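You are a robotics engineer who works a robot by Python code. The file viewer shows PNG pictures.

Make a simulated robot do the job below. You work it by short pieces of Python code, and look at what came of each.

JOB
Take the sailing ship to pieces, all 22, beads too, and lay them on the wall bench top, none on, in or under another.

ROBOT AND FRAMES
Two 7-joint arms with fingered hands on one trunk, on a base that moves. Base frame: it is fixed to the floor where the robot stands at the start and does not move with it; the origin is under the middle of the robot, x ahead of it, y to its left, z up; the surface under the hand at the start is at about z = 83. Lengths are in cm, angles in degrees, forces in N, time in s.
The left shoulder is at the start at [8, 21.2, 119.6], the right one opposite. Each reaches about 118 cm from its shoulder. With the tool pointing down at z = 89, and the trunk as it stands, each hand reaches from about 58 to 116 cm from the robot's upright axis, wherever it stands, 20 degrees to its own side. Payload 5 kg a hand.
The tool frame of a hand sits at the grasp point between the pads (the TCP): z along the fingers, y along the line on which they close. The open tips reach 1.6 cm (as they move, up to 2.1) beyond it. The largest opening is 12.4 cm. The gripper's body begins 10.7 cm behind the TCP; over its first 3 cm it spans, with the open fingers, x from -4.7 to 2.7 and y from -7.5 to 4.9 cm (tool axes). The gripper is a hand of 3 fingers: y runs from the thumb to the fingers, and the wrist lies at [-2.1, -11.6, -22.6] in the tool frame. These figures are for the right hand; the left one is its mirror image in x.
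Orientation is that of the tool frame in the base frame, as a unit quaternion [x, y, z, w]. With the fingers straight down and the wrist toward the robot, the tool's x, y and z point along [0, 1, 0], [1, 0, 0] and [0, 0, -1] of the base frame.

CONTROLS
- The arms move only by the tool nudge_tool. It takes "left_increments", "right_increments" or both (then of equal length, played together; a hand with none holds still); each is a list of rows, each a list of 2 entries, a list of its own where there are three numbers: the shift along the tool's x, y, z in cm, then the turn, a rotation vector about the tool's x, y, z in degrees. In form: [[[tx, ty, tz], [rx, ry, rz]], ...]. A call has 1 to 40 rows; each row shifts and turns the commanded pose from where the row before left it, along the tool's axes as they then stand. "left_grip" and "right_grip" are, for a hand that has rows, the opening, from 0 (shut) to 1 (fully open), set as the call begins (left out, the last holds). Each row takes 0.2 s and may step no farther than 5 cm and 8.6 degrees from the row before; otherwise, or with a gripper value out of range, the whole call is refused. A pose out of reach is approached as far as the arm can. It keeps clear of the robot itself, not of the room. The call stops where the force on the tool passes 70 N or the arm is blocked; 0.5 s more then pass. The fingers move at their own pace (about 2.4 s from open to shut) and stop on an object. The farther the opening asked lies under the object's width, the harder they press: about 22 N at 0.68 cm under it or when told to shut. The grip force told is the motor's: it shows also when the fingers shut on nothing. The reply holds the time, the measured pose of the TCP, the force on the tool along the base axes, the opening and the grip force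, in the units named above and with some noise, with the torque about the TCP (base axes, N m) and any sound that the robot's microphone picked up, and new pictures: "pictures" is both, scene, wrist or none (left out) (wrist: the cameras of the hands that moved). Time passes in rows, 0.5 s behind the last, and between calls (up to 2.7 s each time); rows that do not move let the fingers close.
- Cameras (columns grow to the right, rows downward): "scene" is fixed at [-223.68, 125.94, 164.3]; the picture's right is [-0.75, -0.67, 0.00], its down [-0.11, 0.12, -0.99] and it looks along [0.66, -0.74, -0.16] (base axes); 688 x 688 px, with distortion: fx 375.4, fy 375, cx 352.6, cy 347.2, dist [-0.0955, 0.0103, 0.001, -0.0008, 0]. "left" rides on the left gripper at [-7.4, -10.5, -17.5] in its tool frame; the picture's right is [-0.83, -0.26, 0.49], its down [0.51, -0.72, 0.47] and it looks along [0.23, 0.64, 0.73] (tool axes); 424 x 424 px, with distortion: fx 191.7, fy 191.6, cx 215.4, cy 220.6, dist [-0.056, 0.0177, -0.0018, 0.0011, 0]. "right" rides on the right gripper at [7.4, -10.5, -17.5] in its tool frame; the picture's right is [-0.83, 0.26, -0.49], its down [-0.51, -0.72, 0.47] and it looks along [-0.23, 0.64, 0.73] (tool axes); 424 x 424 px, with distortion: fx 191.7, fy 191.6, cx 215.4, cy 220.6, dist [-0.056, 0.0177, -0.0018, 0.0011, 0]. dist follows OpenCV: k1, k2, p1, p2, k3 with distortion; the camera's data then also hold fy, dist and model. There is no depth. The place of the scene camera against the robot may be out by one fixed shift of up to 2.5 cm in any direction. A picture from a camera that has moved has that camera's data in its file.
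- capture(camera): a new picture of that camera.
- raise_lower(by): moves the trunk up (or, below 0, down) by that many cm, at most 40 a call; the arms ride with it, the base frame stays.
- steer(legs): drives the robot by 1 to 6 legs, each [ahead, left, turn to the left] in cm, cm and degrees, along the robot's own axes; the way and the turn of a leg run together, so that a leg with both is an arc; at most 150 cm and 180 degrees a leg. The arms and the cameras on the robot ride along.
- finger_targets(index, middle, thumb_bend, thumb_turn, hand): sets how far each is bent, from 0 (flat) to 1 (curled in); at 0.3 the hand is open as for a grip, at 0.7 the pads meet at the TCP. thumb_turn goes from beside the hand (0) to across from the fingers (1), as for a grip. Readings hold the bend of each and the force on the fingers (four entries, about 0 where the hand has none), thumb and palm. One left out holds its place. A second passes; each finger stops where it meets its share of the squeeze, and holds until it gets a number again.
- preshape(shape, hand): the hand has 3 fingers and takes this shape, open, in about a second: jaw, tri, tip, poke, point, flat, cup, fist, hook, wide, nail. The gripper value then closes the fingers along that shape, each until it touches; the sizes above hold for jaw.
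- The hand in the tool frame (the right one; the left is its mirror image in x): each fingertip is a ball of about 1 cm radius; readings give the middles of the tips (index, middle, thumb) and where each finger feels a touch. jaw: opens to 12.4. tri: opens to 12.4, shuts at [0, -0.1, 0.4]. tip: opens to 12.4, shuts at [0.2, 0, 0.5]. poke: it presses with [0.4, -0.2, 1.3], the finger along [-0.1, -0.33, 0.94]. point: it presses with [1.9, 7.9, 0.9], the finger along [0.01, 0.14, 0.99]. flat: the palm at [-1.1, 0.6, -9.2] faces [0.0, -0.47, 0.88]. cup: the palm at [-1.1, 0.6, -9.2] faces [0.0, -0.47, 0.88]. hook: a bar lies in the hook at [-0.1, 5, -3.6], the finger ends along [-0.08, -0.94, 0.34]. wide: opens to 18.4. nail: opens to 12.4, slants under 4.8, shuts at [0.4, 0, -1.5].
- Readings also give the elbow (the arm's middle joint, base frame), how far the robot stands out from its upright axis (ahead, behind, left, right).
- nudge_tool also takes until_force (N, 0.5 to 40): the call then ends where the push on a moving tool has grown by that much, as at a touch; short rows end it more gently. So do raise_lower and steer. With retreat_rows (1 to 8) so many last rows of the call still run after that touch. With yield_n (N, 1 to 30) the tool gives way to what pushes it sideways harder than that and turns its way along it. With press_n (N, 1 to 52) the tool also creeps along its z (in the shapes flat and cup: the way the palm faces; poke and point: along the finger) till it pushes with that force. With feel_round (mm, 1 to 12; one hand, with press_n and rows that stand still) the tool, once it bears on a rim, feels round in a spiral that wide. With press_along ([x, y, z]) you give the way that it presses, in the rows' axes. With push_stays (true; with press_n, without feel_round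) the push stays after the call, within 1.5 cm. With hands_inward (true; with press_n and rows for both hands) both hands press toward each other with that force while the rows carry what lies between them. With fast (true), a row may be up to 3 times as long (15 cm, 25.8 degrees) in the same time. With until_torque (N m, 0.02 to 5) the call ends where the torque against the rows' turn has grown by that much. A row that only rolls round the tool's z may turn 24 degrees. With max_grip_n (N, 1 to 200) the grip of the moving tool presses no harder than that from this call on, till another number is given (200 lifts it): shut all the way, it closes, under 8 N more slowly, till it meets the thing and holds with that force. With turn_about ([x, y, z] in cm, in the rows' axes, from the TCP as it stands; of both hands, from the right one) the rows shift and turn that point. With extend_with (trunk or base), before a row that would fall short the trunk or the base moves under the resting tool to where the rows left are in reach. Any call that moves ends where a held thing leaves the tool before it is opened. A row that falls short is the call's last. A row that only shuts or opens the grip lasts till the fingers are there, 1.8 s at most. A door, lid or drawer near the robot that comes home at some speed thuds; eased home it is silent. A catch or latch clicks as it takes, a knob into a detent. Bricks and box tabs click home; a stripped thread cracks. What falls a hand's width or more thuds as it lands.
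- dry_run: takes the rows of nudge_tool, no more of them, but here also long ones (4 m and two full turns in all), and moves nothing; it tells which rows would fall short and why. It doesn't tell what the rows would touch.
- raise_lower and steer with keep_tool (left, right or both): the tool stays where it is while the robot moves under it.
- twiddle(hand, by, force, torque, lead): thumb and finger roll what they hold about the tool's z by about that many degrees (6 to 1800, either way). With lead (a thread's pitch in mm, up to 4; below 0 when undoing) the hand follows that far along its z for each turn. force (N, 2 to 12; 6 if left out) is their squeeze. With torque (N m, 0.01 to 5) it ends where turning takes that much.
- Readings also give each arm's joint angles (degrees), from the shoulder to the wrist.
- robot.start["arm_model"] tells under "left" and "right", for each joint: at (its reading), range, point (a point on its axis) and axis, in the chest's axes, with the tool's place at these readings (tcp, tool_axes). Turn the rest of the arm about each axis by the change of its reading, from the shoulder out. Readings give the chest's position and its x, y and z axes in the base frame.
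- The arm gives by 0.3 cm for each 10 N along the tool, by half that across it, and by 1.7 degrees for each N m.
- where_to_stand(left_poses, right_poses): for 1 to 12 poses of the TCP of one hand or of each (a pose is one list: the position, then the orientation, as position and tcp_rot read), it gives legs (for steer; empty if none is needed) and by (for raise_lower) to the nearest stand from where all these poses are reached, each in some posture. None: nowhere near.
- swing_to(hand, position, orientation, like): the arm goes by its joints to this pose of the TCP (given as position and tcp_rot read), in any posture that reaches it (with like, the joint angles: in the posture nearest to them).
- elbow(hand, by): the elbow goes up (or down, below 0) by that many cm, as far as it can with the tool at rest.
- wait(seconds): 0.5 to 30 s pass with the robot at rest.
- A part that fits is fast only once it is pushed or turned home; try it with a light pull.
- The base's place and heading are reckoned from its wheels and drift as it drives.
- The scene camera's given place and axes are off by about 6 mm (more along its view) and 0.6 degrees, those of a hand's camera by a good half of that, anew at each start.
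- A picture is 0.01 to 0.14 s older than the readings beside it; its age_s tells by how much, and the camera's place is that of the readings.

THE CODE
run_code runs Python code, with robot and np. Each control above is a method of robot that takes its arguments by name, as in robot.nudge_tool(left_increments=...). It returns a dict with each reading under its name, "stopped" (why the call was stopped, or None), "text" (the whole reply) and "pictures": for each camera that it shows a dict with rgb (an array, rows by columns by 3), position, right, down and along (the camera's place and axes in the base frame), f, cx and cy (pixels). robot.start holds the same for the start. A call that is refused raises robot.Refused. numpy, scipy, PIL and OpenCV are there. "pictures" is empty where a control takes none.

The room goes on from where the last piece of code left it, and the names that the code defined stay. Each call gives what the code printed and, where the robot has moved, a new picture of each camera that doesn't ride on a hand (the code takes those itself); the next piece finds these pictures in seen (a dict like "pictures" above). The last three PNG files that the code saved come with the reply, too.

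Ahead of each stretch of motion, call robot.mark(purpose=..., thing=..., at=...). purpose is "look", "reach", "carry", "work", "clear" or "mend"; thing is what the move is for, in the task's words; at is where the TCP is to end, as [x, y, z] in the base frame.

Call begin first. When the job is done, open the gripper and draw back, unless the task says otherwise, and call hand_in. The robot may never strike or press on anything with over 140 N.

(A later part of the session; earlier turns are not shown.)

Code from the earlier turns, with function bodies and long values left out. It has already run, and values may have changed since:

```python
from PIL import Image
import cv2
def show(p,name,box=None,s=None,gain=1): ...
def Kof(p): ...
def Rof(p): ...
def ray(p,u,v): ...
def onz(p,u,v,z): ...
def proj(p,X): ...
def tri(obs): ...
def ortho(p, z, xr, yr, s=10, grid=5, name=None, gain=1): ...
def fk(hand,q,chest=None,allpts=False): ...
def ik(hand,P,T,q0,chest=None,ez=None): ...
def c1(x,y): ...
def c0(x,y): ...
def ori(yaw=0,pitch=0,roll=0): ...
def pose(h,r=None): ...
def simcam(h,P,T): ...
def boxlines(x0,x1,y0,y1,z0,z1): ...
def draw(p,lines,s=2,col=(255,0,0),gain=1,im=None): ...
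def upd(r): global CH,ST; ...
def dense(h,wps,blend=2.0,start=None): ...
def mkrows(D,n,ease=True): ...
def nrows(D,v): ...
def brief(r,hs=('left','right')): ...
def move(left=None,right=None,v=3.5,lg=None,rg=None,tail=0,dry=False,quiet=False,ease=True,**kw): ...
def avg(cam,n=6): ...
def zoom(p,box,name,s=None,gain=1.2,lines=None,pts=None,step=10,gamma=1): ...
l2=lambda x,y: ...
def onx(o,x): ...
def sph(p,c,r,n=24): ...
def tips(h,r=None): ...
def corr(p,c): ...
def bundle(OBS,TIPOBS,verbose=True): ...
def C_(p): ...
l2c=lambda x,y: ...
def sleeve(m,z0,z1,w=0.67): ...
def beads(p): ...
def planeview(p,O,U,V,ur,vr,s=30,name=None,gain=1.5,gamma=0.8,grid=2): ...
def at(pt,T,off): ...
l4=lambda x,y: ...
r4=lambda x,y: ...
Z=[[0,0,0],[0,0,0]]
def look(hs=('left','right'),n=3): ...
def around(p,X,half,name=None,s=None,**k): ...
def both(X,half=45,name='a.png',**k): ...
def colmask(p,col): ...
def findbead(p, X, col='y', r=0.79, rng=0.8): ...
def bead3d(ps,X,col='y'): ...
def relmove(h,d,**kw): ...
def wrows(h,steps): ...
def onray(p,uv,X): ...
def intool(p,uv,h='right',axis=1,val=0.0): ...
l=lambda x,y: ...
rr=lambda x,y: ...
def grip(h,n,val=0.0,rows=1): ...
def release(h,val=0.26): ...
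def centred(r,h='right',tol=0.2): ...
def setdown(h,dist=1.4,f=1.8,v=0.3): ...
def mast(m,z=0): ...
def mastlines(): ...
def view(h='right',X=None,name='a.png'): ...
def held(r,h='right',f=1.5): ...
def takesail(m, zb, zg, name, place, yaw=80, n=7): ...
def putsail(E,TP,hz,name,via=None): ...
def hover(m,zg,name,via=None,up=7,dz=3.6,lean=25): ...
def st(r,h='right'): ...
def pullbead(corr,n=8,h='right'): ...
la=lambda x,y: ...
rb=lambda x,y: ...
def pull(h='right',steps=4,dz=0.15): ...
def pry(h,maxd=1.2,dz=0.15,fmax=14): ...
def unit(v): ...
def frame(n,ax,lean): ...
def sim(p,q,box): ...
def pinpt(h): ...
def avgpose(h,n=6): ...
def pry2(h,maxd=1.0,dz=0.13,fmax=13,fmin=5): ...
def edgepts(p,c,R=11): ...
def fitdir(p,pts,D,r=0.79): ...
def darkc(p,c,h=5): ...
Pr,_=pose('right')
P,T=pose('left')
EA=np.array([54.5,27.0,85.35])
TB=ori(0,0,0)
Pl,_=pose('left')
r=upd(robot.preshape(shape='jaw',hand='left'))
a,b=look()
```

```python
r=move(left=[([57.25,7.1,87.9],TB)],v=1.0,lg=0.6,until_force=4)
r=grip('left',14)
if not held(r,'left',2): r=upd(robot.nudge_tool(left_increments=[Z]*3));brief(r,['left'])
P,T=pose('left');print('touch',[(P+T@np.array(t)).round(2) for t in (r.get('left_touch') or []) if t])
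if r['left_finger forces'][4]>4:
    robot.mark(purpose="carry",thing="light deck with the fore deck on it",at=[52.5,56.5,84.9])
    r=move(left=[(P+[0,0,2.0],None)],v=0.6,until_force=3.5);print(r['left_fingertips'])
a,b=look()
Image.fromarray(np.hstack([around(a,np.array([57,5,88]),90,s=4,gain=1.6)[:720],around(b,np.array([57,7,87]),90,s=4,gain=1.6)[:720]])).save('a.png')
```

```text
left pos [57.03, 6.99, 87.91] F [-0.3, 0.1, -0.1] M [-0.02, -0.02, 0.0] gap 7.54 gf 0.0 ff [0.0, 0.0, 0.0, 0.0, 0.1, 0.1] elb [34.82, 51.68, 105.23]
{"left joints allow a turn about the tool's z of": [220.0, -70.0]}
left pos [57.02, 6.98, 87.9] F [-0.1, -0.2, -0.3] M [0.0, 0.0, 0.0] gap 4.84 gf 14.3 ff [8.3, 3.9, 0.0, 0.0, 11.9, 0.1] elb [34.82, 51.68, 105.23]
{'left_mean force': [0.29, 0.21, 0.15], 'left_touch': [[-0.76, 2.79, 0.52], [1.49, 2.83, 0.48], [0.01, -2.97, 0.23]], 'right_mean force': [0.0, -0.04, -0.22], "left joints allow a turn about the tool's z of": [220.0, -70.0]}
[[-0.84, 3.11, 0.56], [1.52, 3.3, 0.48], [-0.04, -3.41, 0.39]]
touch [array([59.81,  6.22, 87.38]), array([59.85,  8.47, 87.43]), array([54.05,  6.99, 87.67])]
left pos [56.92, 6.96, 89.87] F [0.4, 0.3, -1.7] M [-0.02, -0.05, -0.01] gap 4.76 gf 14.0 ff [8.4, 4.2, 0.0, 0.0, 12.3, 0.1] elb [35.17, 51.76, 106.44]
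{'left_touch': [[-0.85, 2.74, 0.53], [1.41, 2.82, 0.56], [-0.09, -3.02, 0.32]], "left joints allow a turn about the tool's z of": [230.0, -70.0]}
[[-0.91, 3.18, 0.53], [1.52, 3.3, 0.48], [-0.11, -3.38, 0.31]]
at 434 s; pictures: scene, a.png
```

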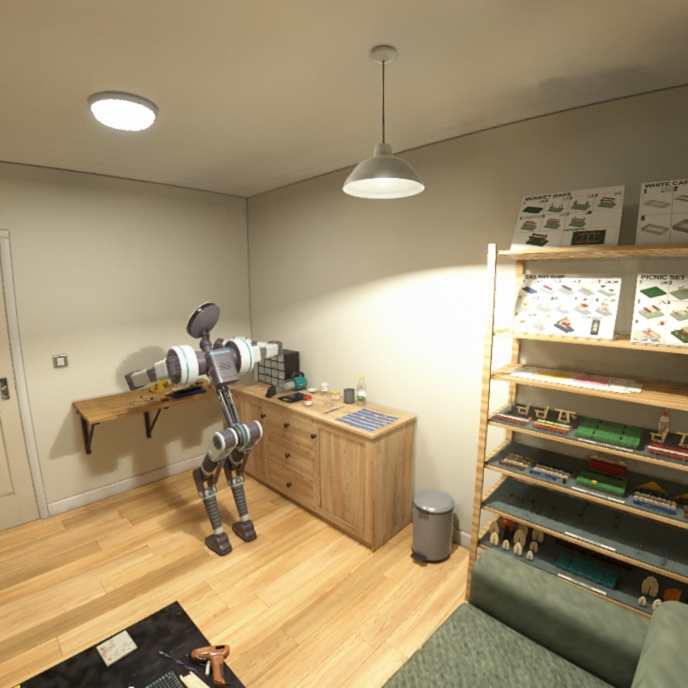

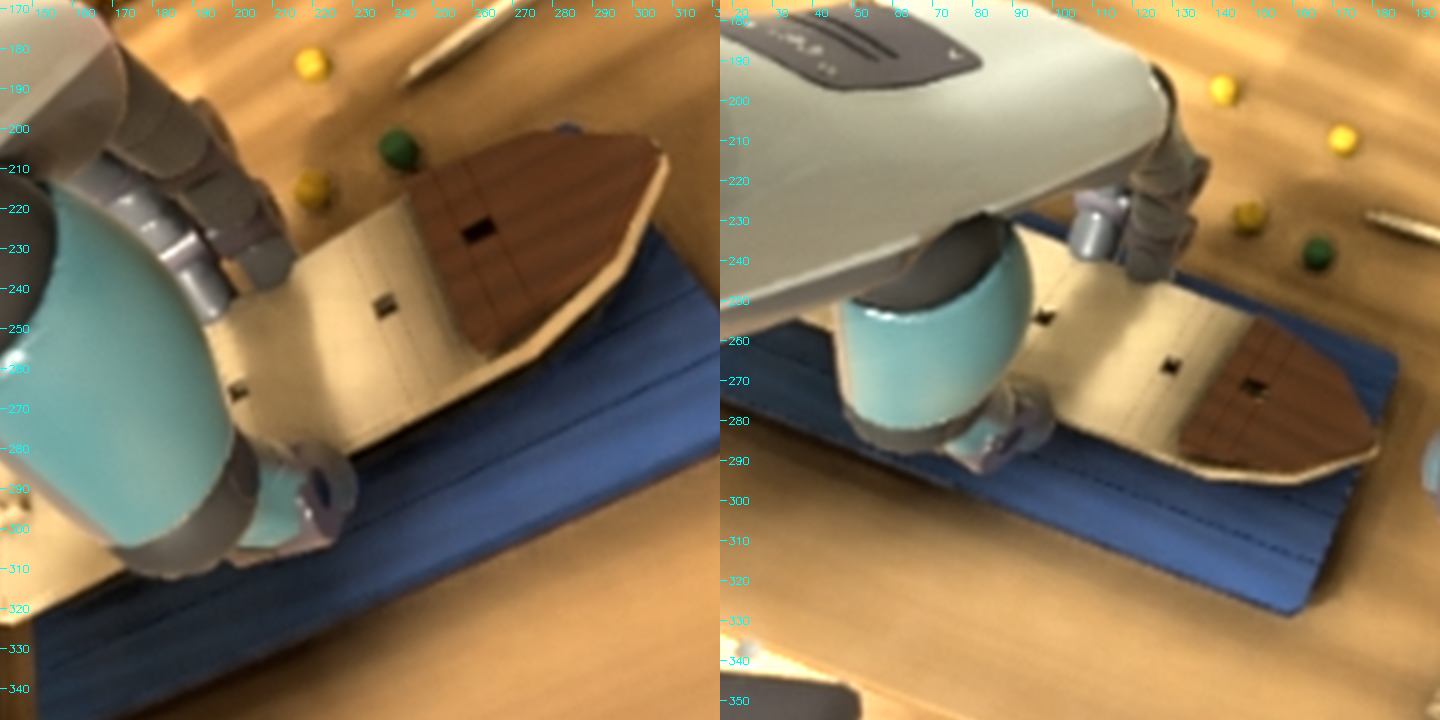

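```python
P,T=pose('left')
r=move(left=[(P+[0,0,3.2],None)],v=0.8,until_force=3.5,tail=0)
EB=np.array([52.3,56.5,85.0])
if not r['stopped'] and r['left_finger forces'][4]>4:
    r=move(left=[([55.5,30,93.6],None,6),(EB+[0,-3,7],None,4),(EB+[0,0,0.6],None)],v=3.0)
    r=setdown('left',0.9,f=2.5,v=0.23)
a,b=look()
Image.fromarray(np.hstack([zoom(a,(0,0,424,424),None,s=2,step=50,gain=1.4),zoom(b,(0,100,280,380),None,s=3,step=50,gain=1.6)[:840].repeat(1,0) if False else cv2.resize(zoom(b,(0,100,280,380),None,s=3,step=50,gain=1.6),(848,848))])).save('a.png')
ortho(a,83.35,(42,86),(22,86),s=16,grid=5,gain=1.3,name='b.png');print('saved')
```

```text
left pos [57.03, 7.19, 93.07] F [0.9, -0.1, -1.0] M [-0.02, -0.03, -0.01] gap 4.75 gf 14.1 ff [8.3, 4.2, 0.0, 0.0, 12.4, 0.0] elb [35.27, 51.6, 107.99]
{'left_touch': [[-0.95, 2.8, 0.52], [1.46, 2.84, 0.48], [0.0, -2.96, 0.32]], "left joints allow a turn about the tool's z of": [230.0, -50.0]}
left pos [52.46, 56.32, 85.29] F [0.1, 0.0, -1.9] M [0.06, 0.02, -0.01] gap 4.64 gf 14.3 ff [7.6, 4.5, 0.0, 0.1, 12.1, 0.0] elb [6.05, 85.6, 112.17]
{'left_touch': [[-0.89, 2.78, 0.45], [1.45, 2.81, 0.54], [-0.04, -2.97, 0.4]], "left joints allow a turn about the tool's z of": [210.0, -120.0]}
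STOPPED: stopped in row 4 (left hand): the force on the tool changed by as much as was asked; the commanded pose now lies on the row's line, as far along as the tool got
left pos [52.39, 56.41, 84.62] F [0.0, -0.3, -0.3] M [0.0, -0.01, -0.01] gap 4.69 gf 14.6 ff [8.5, 4.3, 0.0, 0.1, 13.4, 0.0] elb [6.15, 85.71, 111.89]
{'left_touch': [[-0.88, 2.85, 0.49], [1.49, 2.83, 0.42], [-0.03, -3.03, 0.41]], "left joints allow a turn about the tool's z of": [210.0, -120.0], 'stopped in row 4 (left hand)': "the force on the tool changed by as much as was asked; the commanded pose now lies on the row's line, as far along as the tool got"}
saved
at 442 s; pictures: scene, a.png, b.png
```

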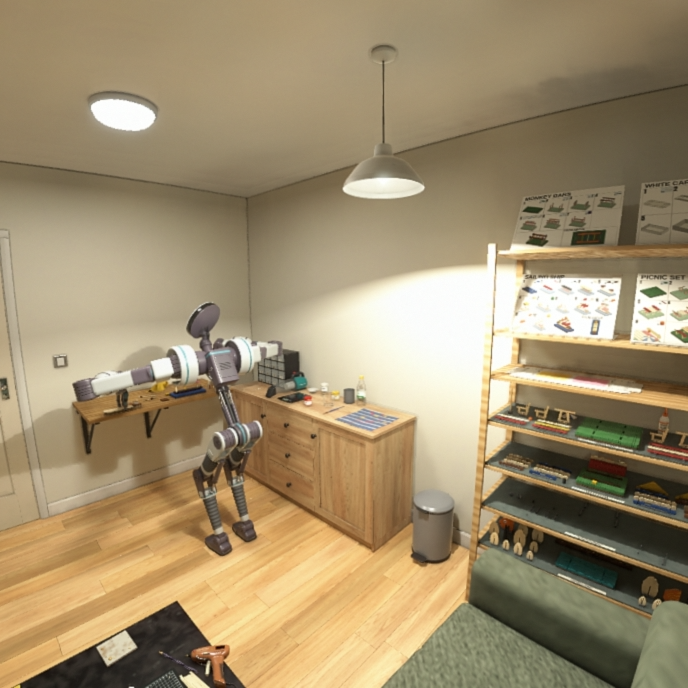

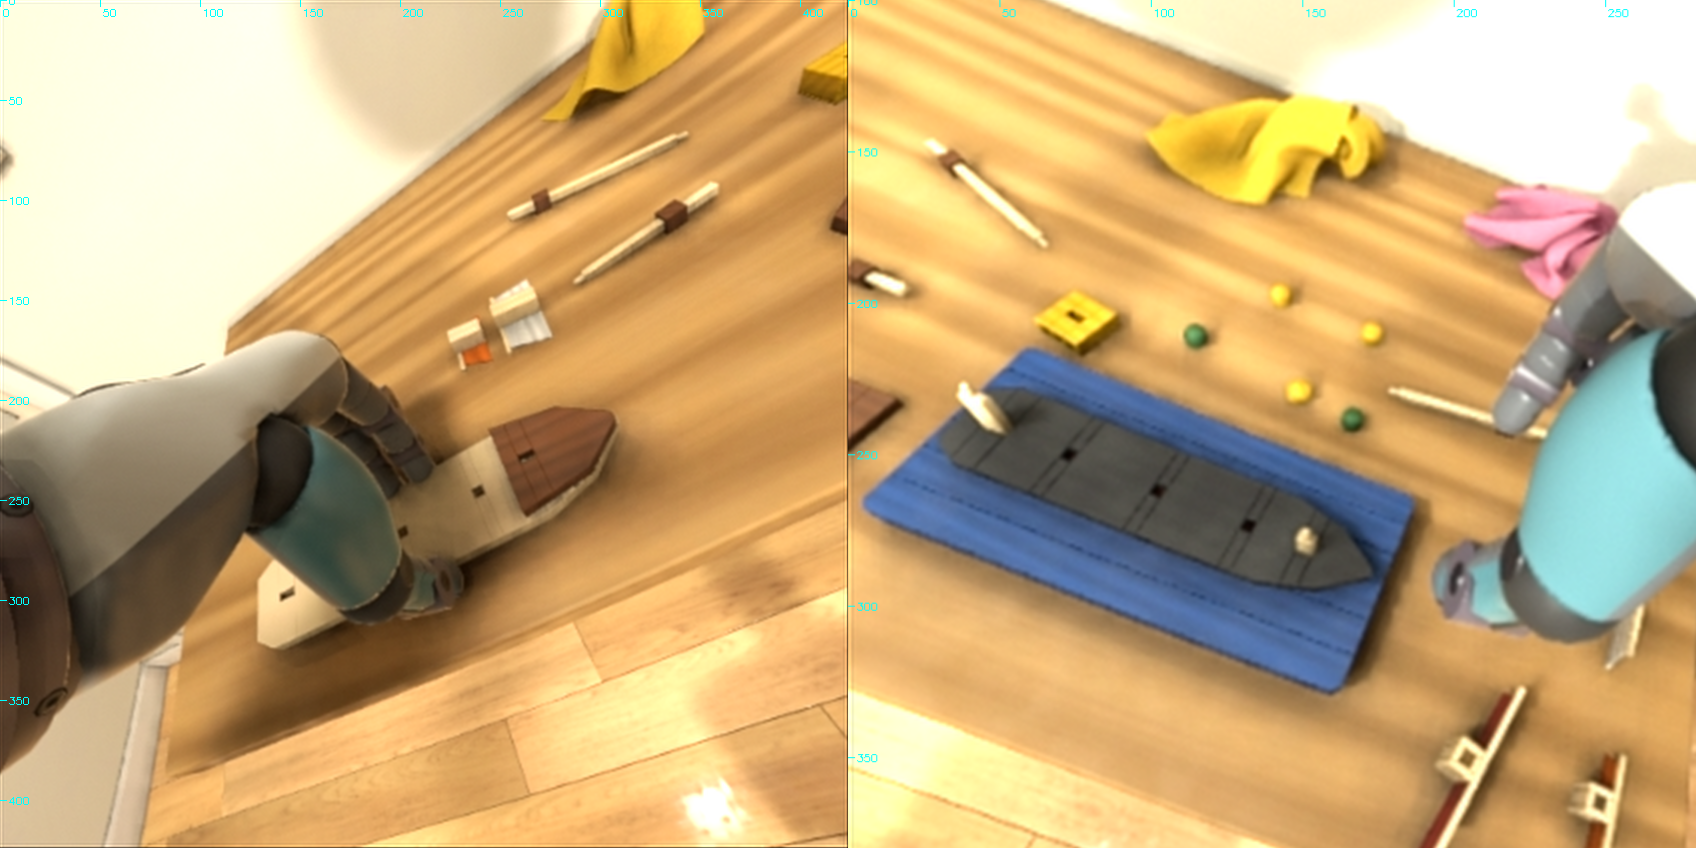

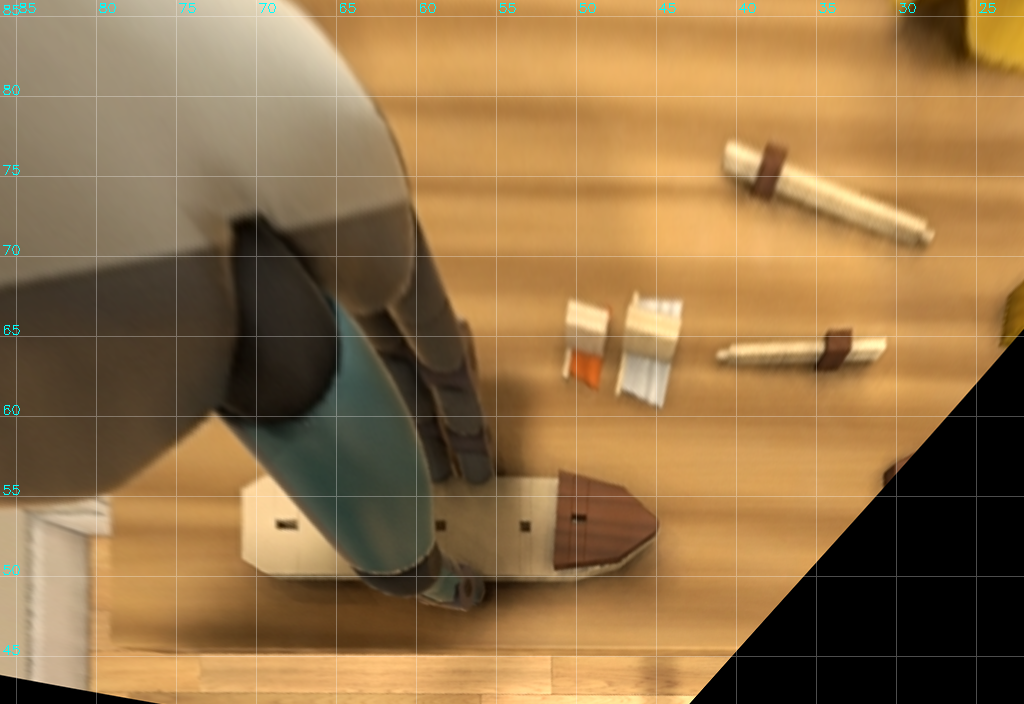

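```python
robot.mark(purpose="reach",thing="fore deck",at=[52.4,49.9,85.9])
r=upd(robot.nudge_tool(left_increments=[Z]*2,left_grip=0.5));print(r['left_fingertips'],r.get('heard'))
for k in range(2):
    P,T=pose('left')
    r=move(left=[([P[0],P[1],86.4],None,1),([52.4,50.3,87.0],TB)],v=1.8,quiet=True)
    if not r['stopped']: break
brief(r,['left'])
a=look(['left'],5)[0]
ortho(a,84.7,(46,60),(42,58),s=55,grid=1,gain=1.5,name='b.png');print('saved')
```

```text
[[-0.92, 4.07, 0.46], [1.61, 3.99, 0.35], [0.01, -4.24, 0.38]] None
left pos [52.28, 50.48, 87.09] F [-0.6, 0.6, -0.3] M [0.03, 0.0, -0.01] gap 6.18 gf 0.1 ff [0.0, 0.0, 0.0, 0.1, 0.0, 0.1] elb [9.74, 84.18, 110.44]
{"left joints allow a turn about the tool's z of": [220.0, -120.0]}
saved
at 445 s; pictures: scene, b.png
```

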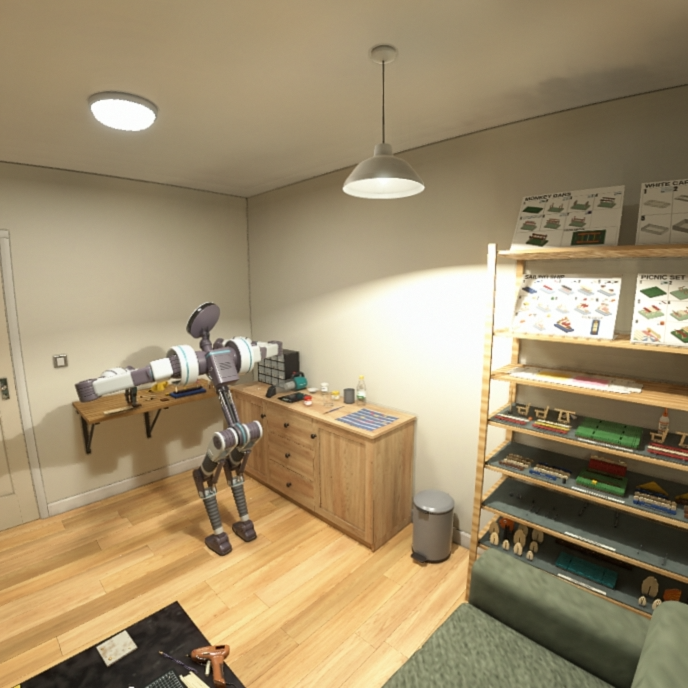

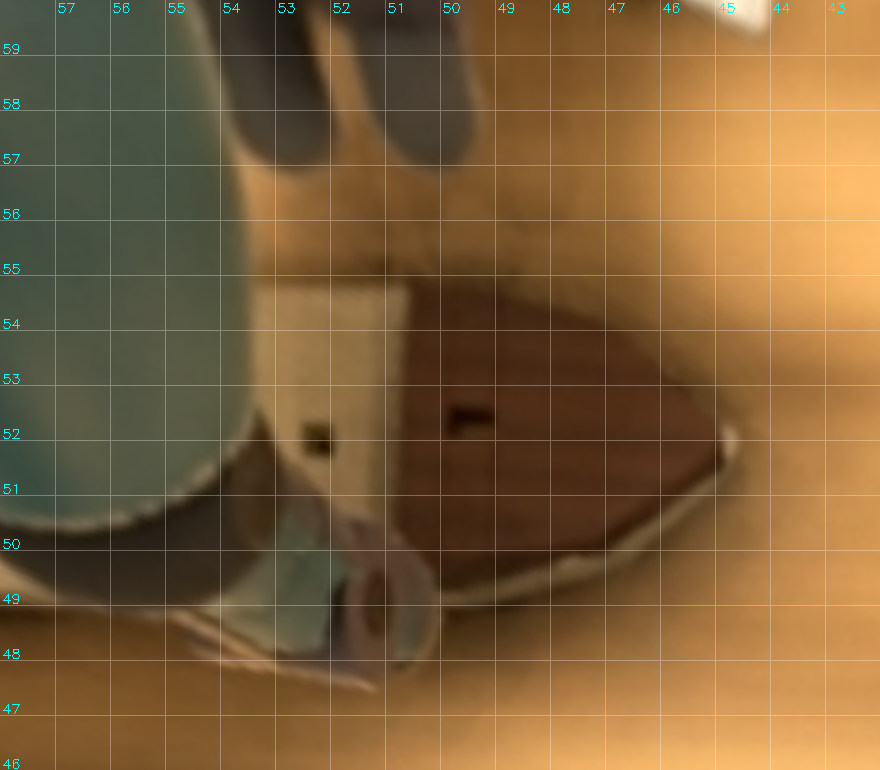

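```python
r=move(left=[([52.35,49.95,85.92],TB)],v=0.35,lg=0.4,until_force=3);print(avgpose('left'))
r=grip('left',4)
if not held(r,'left',1.0): r=upd(robot.nudge_tool(left_increments=[Z]*2));brief(r,['left']);print(r['left_fingertips'])
P,T=pose('left');print('touch',[(P+T@np.array(t)).round(2) for t in (r.get('left_touch') or []) if t])
a=look(['left'],3)[0]
around(a,np.array([52.3,49,85]),50,'b.png',s=8,gain=1.7);print('saved')
```

```text
left pos [52.44, 49.76, 85.97] F [-0.8, -1.0, -0.4] M [0.0, -0.02, 0.0] gap 5.06 gf 0.1 ff [0.1, 0.0, 0.0, 0.1, 0.0, 0.1] elb [10.23, 83.69, 110.25]
{"left joints allow a turn about the tool's z of": [220.0, -120.0]}
[52.47 49.73 85.93]
left pos [52.44, 49.84, 85.91] F [-0.5, -0.9, 2.2] M [-0.01, 0.09, 0.04] gap 2.75 gf 0.1 ff [0.2, 0.0, 0.0, 0.0, 2.2, 0.0] elb [10.23, 83.69, 110.25]
{'left_mean force': [-0.06, -0.09, 0.59], 'left_touch': [None, None, [-0.02, -2.51, 1.35]], 'right_mean force': [-0.07, 0.02, 0.27], "left joints allow a turn about the tool's z of": [220.0, -120.0]}
[[-0.92, 2.67, 0.51], [1.53, 1.83, 0.44], [0.01, -2.48, 0.43]]
left pos [52.44, 49.83, 85.95] F [-0.6, -0.1, 2.9] M [-0.04, -0.01, -0.01] gap 1.8 gf 4.4 ff [3.2, 0.3, 0.0, 0.0, 4.4, 0.0] elb [10.23, 83.69, 110.25]
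{'left_mean force': [-0.36, 0.17, 2.72], 'left_touch': [[-0.38, 2.75, 1.52], [1.02, 0.49, 1.38], [0.45, -2.1, 1.56]], 'right_mean force': [-0.12, 0.13, 0.03], "left joints allow a turn about the tool's z of": [220.0, -120.0]}
[[-0.92, 2.67, 0.51], [1.46, 0.88, 0.34], [-0.04, -2.01, 0.44]]
touch [array([55.18, 49.42, 84.42]), array([52.93, 50.84, 84.56]), array([50.34, 50.29, 84.4 ])]
saved
at 449 s; pictures: scene, b.png
```

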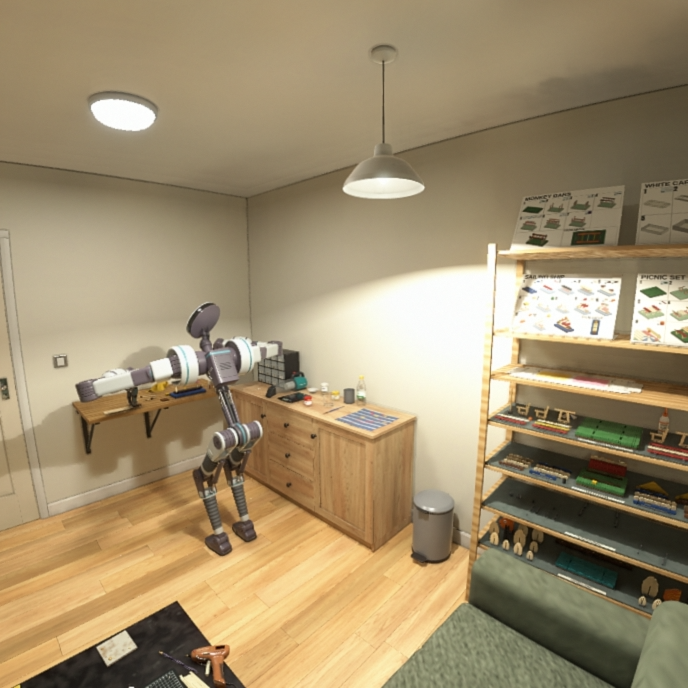

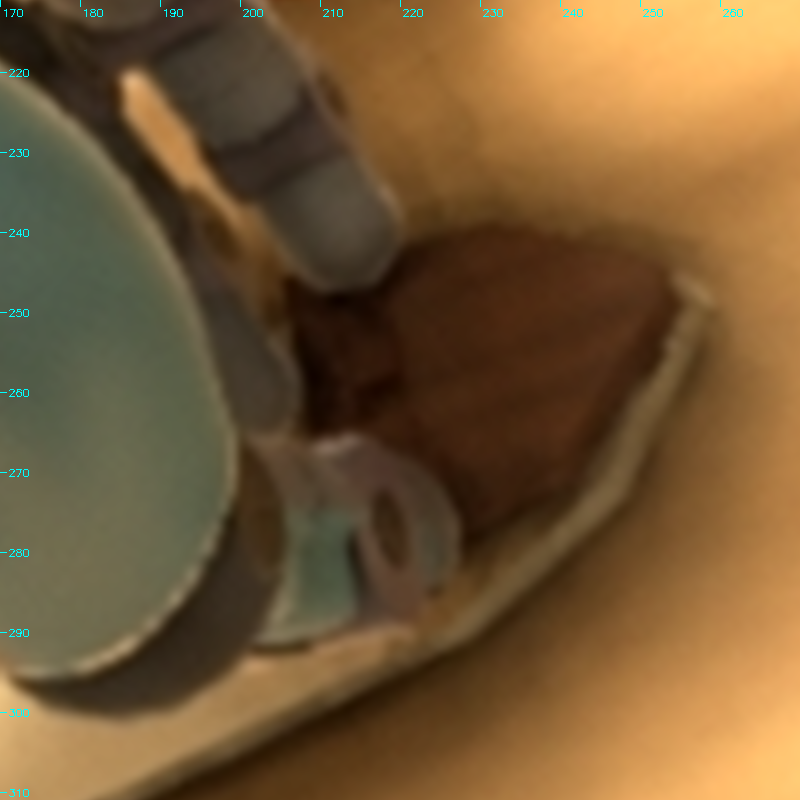

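```python
robot.mark(purpose="carry",thing="fore deck",at=[52.4,39.7,85.05])
P,T=pose('left')
r=move(left=[(P+[0,-0.3,0.45],None,0.25),([P[0],41.3,P[2]+0.45],None,0.8),([P[0],39.7,P[2]-0.8],None)],v=1.7,quiet=True);st(r,'left')
a=look(['left'],3)[0]
around(a,np.array([52.3,41,85]),70,'b.png',s=6,gain=1.7);print('saved')
```

```text
z 85.17 F [0.5, -0.2, 2.7] ff 3.5 3.9 touch [[-0.39, 2.83, 1.47], [0.92, 0.61, 1.36], [0.64, -2.1, 1.54]] tips [-0.92, 2.67, 0.51] [-0.04, -2.01, 0.44] None None
saved
at 451 s; pictures: scene, b.png
```

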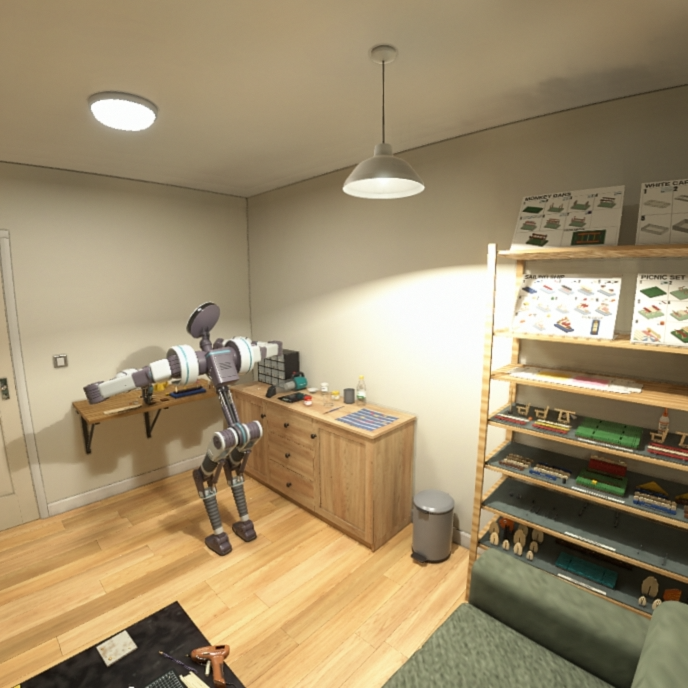

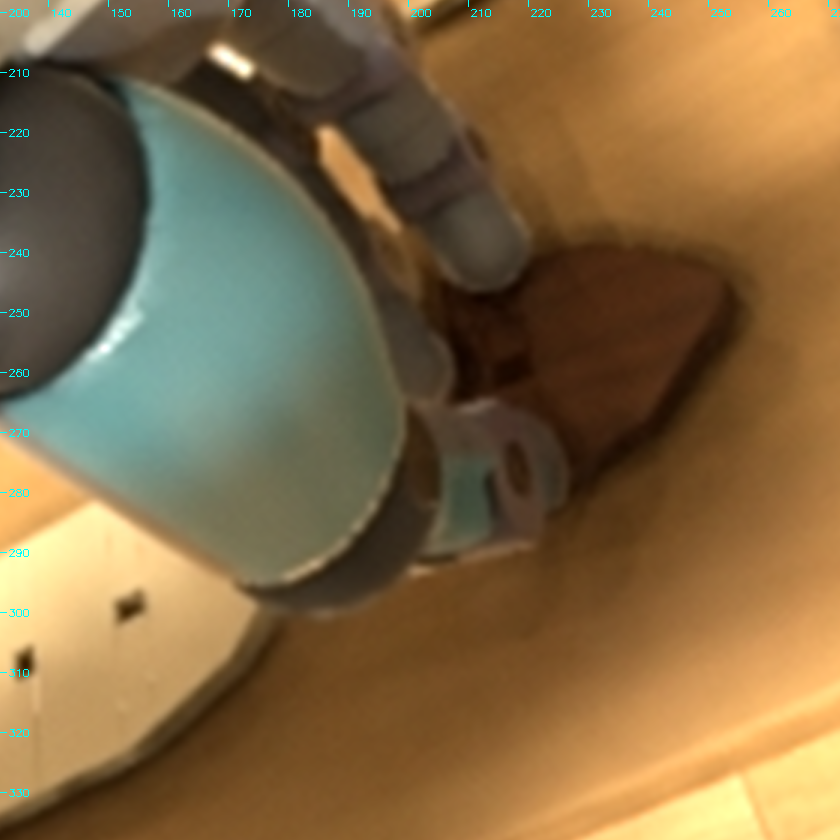

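```python
robot.mark(purpose="clear",thing="fore deck",at=[52.4,39.7,91])
r=upd(robot.nudge_tool(left_increments=[Z]*2,left_grip=0.55));print(r['left_fingertips'])
robot.mark(purpose="reach",thing="black hull",at=[57.2,8,87.1])
for k in range(2):
    P,T=pose('left')
    r=move(left=[([P[0],P[1]-1,91.5],None,4),([56,22,95],None,5),([57.2,8.3,93.5],None,2),([57.2,8,90.5],TB)],v=3.8,quiet=True)
    if not r['stopped']: break
brief(r,['left']);print(r['left_fingertips'])
a,b=look()
Image.fromarray(np.vstack([ortho(a,87.05,(50,64),(-7,23),s=40,grid=2,gain=1.8),ortho(b,87.05,(50,64),(-7,23),s=40,grid=2,gain=1.8)])).save('a.png')
```

```text
[[-0.85, 4.42, 0.46], [1.67, 4.23, 0.58], [0.03, -4.55, 0.41]]
left pos [57.12, 8.06, 90.62] F [0.4, 0.3, -0.4] M [0.0, 0.02, 0.03] gap 6.75 gf 0.1 ff [0.1, 0.1, 0.0, 0.0, 0.0, 0.0] elb [34.39, 52.81, 106.54]
{"left joints allow a turn about the tool's z of": [230.0, -100.0]}
[[-0.85, 4.42, 0.46], [1.56, 4.37, 0.54], [0.03, -4.55, 0.41]]
at 456 s; pictures: scene, a.png
```

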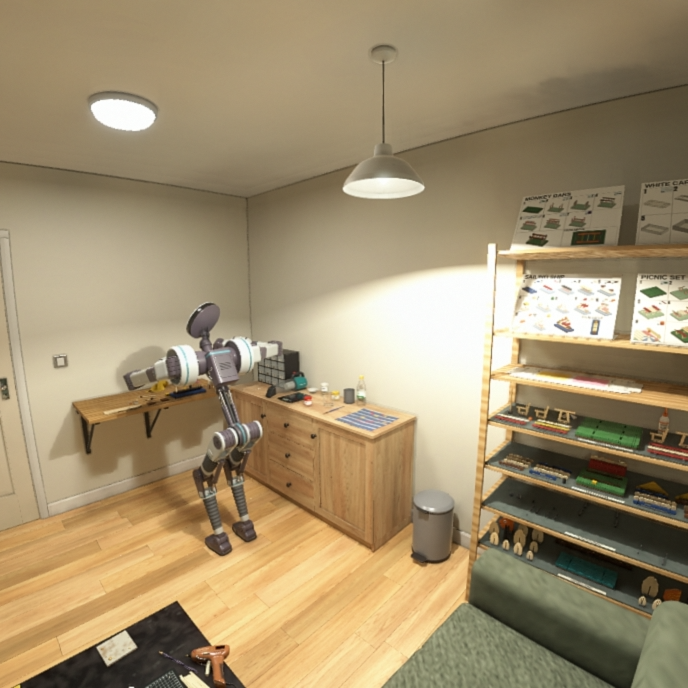

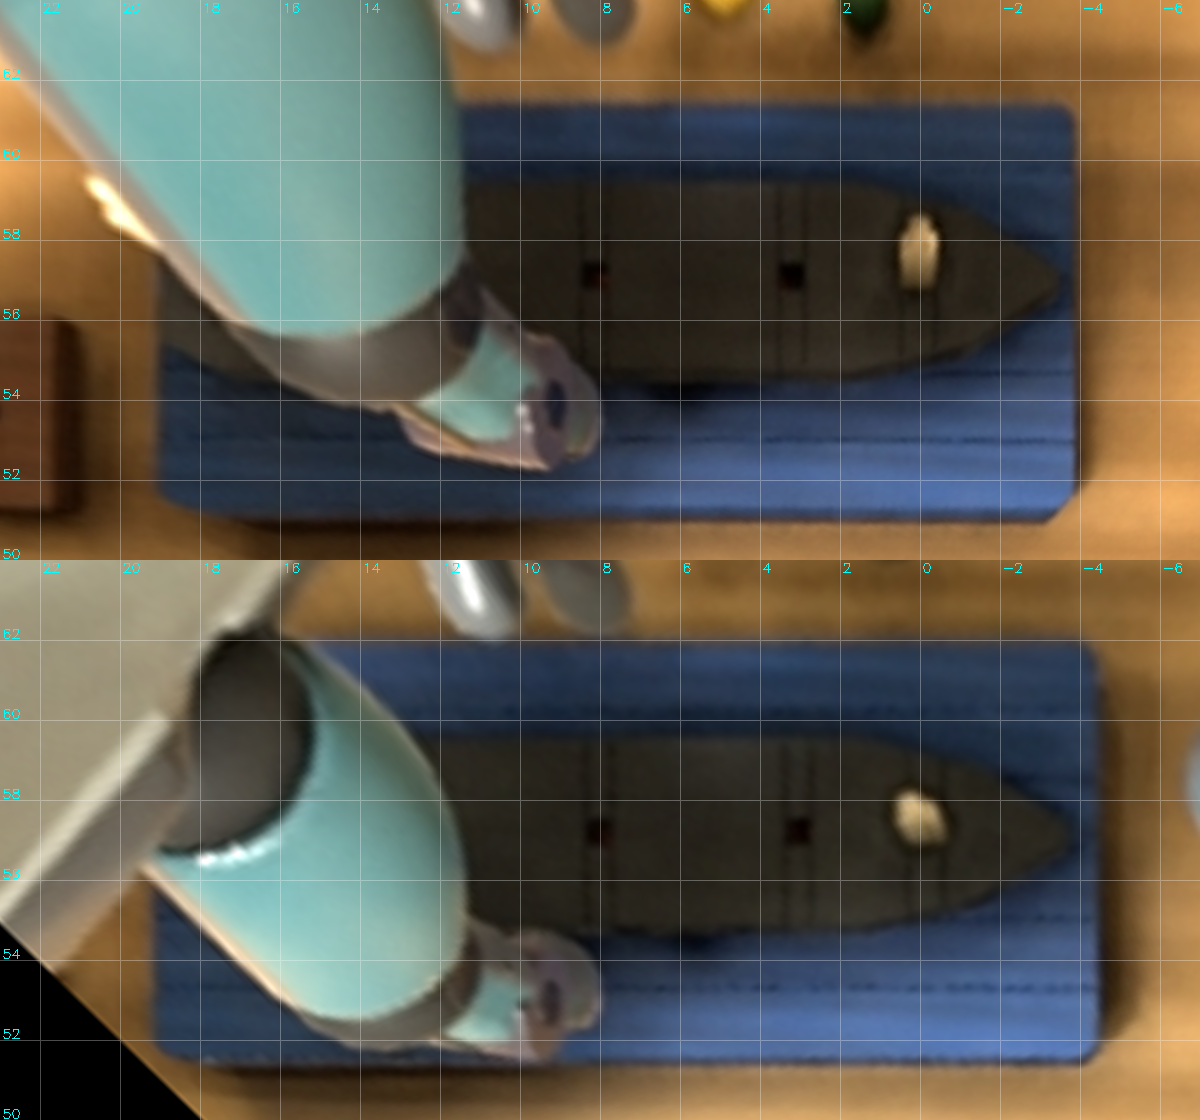

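```python
r=move(left=[([57.22,8.3,87.13],TB)],v=0.8,lg=0.45,until_force=3);print(avgpose('left'))
r=grip('left',12)
if not held(r,'left',2): r=upd(robot.nudge_tool(left_increments=[Z]*3));brief(r,['left'])
P,T=pose('left');print('touch',[(P+T@np.array(t)).round(2) for t in (r.get('left_touch') or []) if t])
if r['left_finger forces'][4]>4:
    robot.mark(purpose="carry",thing="black hull",at=[75,57,84.8])
    r=move(left=[(P+[0,0,5.9],None)],v=0.8,until_force=3.2);print(r['left_fingertips'])
a,b=look()
Image.fromarray(np.hstack([around(a,np.array([57,5,90]),90,s=4,gain=1.8)[:720],around(b,np.array([57,7,88]),90,s=4,gain=1.8)[:720]])).save('a.png')
```

```text
left pos [57.31, 8.15, 87.15] F [0.2, -0.2, -0.3] M [0.0, 0.01, -0.01] gap 5.59 gf 0.0 ff [0.1, 0.0, 0.1, 0.0, 0.0, 0.0] elb [33.98, 52.82, 104.4]
{"left joints allow a turn about the tool's z of": [230.0, -70.0]}
[57.35  8.44 87.35]
left pos [57.25, 8.37, 87.14] F [0.0, 0.6, 0.1] M [-0.03, 0.02, 0.02] gap 4.2 gf 11.8 ff [7.8, 4.1, 0.0, 0.0, 11.7, 0.0] elb [34.0, 53.01, 104.25]
{'left_mean force': [-0.02, -0.08, 0.22], 'left_touch': [[-0.9, 2.04, 0.44], [1.62, 2.18, 0.47], [0.01, -2.77, 0.31]], 'right_mean force': [-0.07, 0.06, -0.32], "left joints allow a turn about the tool's z of": [230.0, -70.0]}
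[[-0.96, 2.76, 0.55], [1.64, 2.86, 0.49], [0.0, -3.56, 0.25]]
touch [array([59.29,  7.47, 86.71]), array([59.43,  9.99, 86.67]), array([54.48,  8.38, 86.83])]
left pos [57.39, 8.43, 92.92] F [0.0, 0.7, 0.1] M [-0.01, -0.02, -0.02] gap 4.03 gf 12.4 ff [7.5, 4.3, 0.0, 0.0, 11.6, 0.1] elb [34.86, 52.71, 107.58]
{'left_touch': [[-0.89, 2.06, 0.55], [1.54, 2.06, 0.51], [-0.02, -2.69, 0.37]], "left joints allow a turn about the tool's z of": [230.0, -110.0]}
[[-0.96, 2.76, 0.55], [1.7, 2.83, 0.48], [-0.01, -3.5, 0.48]]
at 462 s; pictures: scene, a.png
```

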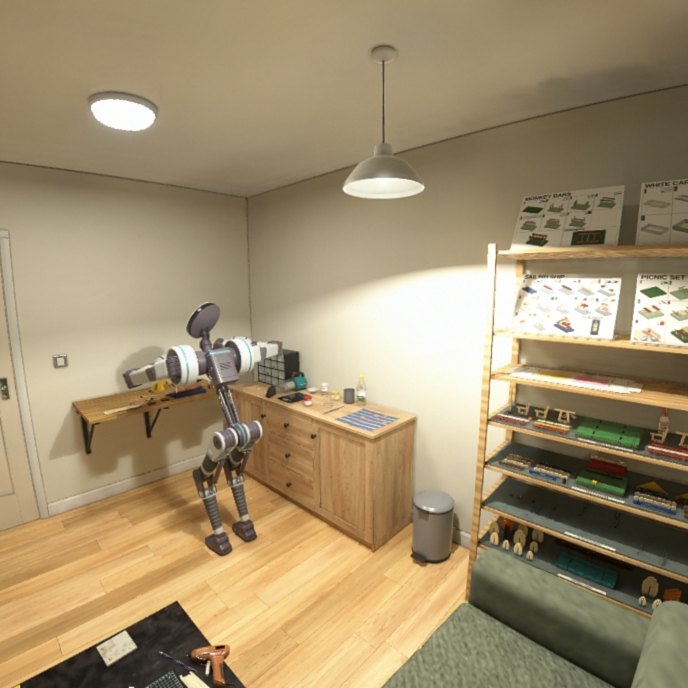

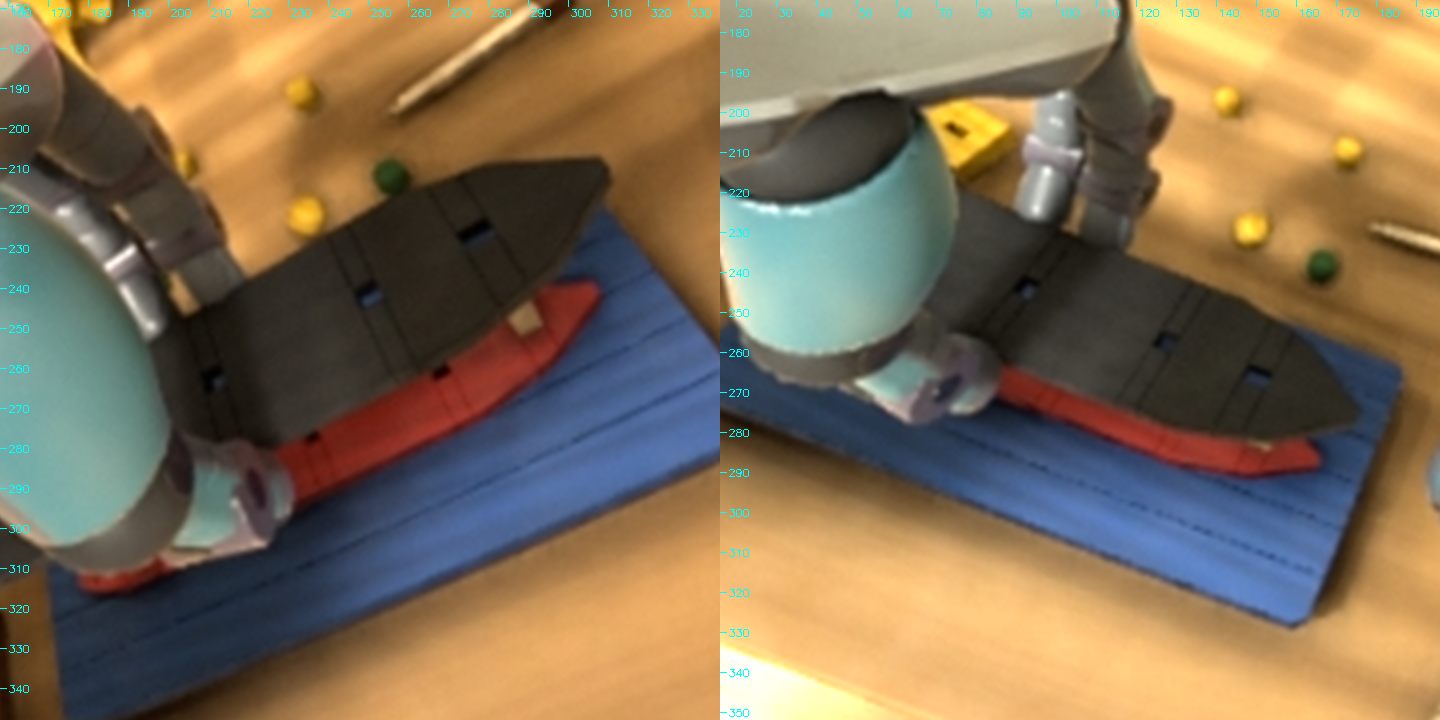

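```python
EB=np.array([75,58,84.9])
r=move(left=[([66,32,93.6],None,6),(EB+[-1,-3,7],None,4),(EB+[0,0,0.6],None)],v=3.6)
if r['left_finger forces'][4]>4:
    r=setdown('left',1.0,f=2.5,v=0.25)
    robot.mark(purpose="clear",thing="black hull",at=list(map(float,EB+[0,0,6])))
    r=upd(robot.nudge_tool(left_increments=[Z]*2,left_grip=0.45));print(r['left_fingertips'],r.get('heard'))
a,b=look()
ortho(a,83.35,(42,90),(22,86),s=16,grid=5,gain=1.3,name='b.png')
ortho(b,86.25,(50,64),(-7,23),s=40,grid=2,gain=1.6,name='a.png');print('saved')
```

```text
left pos [74.76, 58.1, 85.74] F [0.0, -0.3, 0.4] M [-0.01, 0.02, 0.0] gap 4.03 gf 11.7 ff [7.5, 5.1, 0.0, 0.0, 12.5, 0.0] elb [21.34, 75.58, 108.21]
{'left_touch': [[-0.85, 2.1, 0.49], [1.64, 2.16, 0.44], [0.13, -2.72, 0.44]], "left joints allow a turn about the tool's z of": [90.0, -130.0]}
left pos [74.83, 57.86, 84.74] F [1.1, 0.6, -1.0] M [-0.03, -0.03, 0.03] gap 4.03 gf 12.2 ff [7.5, 5.0, 0.0, 0.0, 12.6, 0.0] elb [21.5, 75.54, 107.74]
{'left_touch': [[-0.9, 2.09, 0.51], [1.61, 2.12, 0.52], [0.07, -2.74, 0.44]], "left joints allow a turn about the tool's z of": [90.0, -130.0]}
[[-0.94, 3.75, 0.43], [1.58, 3.8, 0.63], [-0.04, -3.96, 0.34]] None
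saved
at 469 s; pictures: scene, b.png, a.png
```

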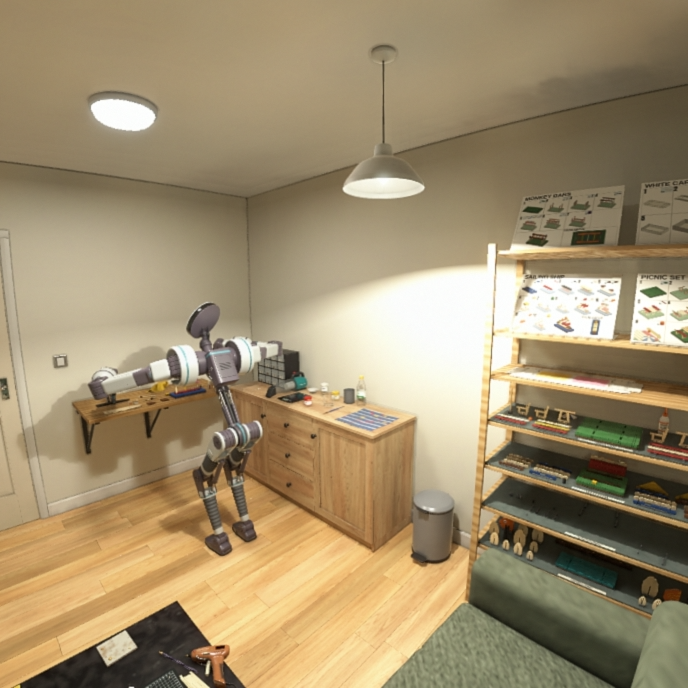

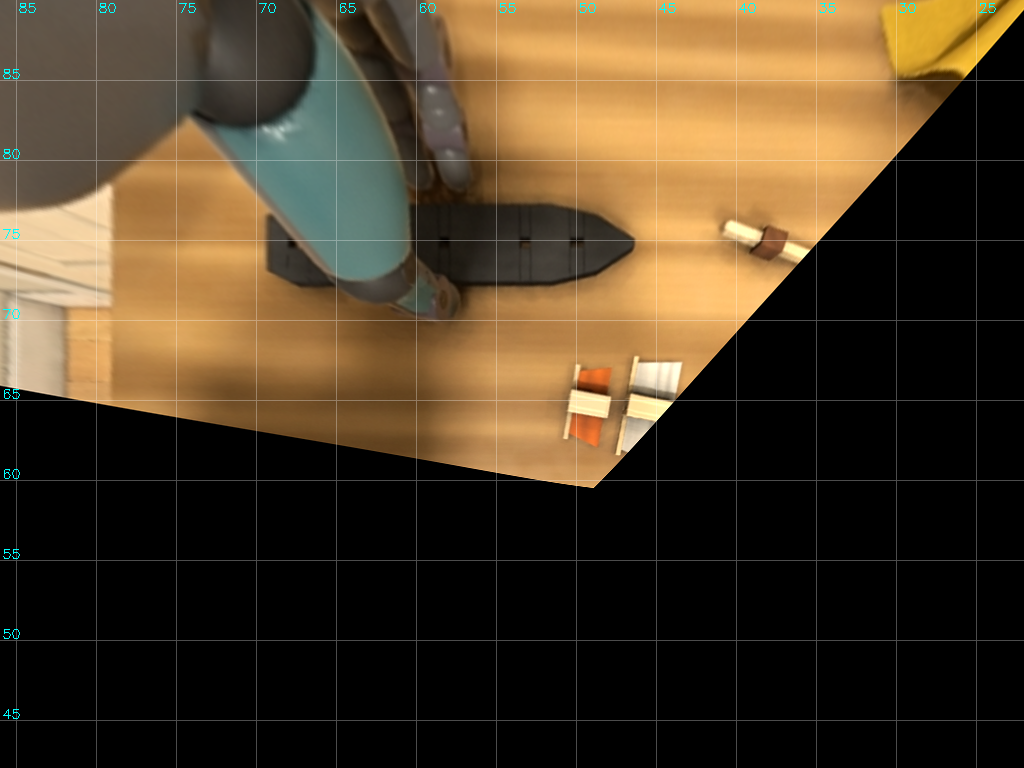

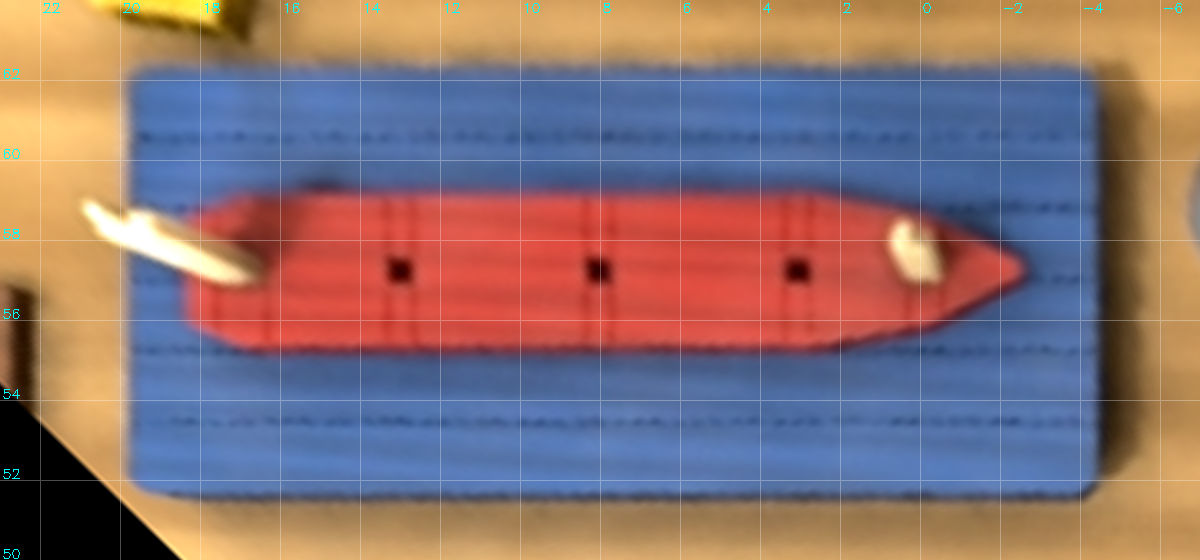

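```python
robot.mark(purpose="reach",thing="red hull",at=[57.25,8.4,87.5])
for k in range(2):
    P,T=pose('left')
    r=move(left=[([P[0],P[1]-1,91],None,4),([62,24,95],None,6),([57.3,8.8,93.5],None,2.5),([57.3,8.4,88.6],TB)],v=3.9,quiet=True)
    if not r['stopped']: break
brief(r,['left'])
r=move(left=[([57.3,8.4,87.5],TB)],v=0.4,lg=0.33,until_force=3);print(avgpose('left'),r['left_fingertips'])
r=grip('left',8)
if not held(r,'left',2): r=upd(robot.nudge_tool(left_increments=[Z]*2));brief(r,['left']);print(r['left_fingertips'])
P,T=pose('left');print('touch',[(P+T@np.array(t)).round(2) for t in (r.get('left_touch') or []) if t])
a,b=look()
Image.fromarray(np.hstack([around(a,np.array([57,7,87]),45,s=8,gain=1.6)[:720],around(b,np.array([57,8,87]),45,s=8,gain=1.6)[:720]])).save('a.png')
```

```text
left pos [57.11, 8.41, 88.46] F [-0.3, 0.5, -0.5] M [0.02, -0.03, 0.0] gap 5.49 gf 0.1 ff [0.1, 0.0, 0.0, 0.0, 0.0, 0.1] elb [34.14, 52.9, 105.08]
{"left joints allow a turn about the tool's z of": [230.0, -80.0]}
left pos [57.49, 8.5, 87.3] F [0.0, -0.3, 0.1] M [-0.01, 0.01, 0.0] gap 4.18 gf 0.1 ff [0.0, 0.1, 0.0, 0.0, 0.0, 0.0] elb [34.04, 52.77, 104.81]
{"left joints allow a turn about the tool's z of": [230.0, -70.0]}
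[57.6   8.61 87.3 ] [[-0.91, 2.95, 0.46], [1.62, 3.02, 0.47], [-0.04, -3.12, 0.25]]
left pos [57.53, 8.46, 87.59] F [2.0, -0.7, 4.2] M [0.0, -0.02, -0.04] gap 2.1 gf 7.9 ff [2.9, 2.4, 0.0, 0.0, 2.8, 0.0] elb [34.23, 52.87, 105.21]
{'left_mean force': [0.58, 0.06, 1.09], 'left_touch': [[-1.14, 1.26, 1.42], [2.11, 1.3, 1.53], [0.56, -2.36, 1.4]], 'right_mean force': [0.02, -0.18, -0.18], "left joints allow a turn about the tool's z of": [230.0, -70.0]}
[[-0.86, 1.25, 0.48], [1.52, 1.73, 0.37], [0.0, -2.24, 0.3]]
touch [array([58.79,  7.32, 86.17]), array([58.83, 10.57, 86.06]), array([55.17,  9.02, 86.19])]
at 476 s; pictures: scene, a.png
```

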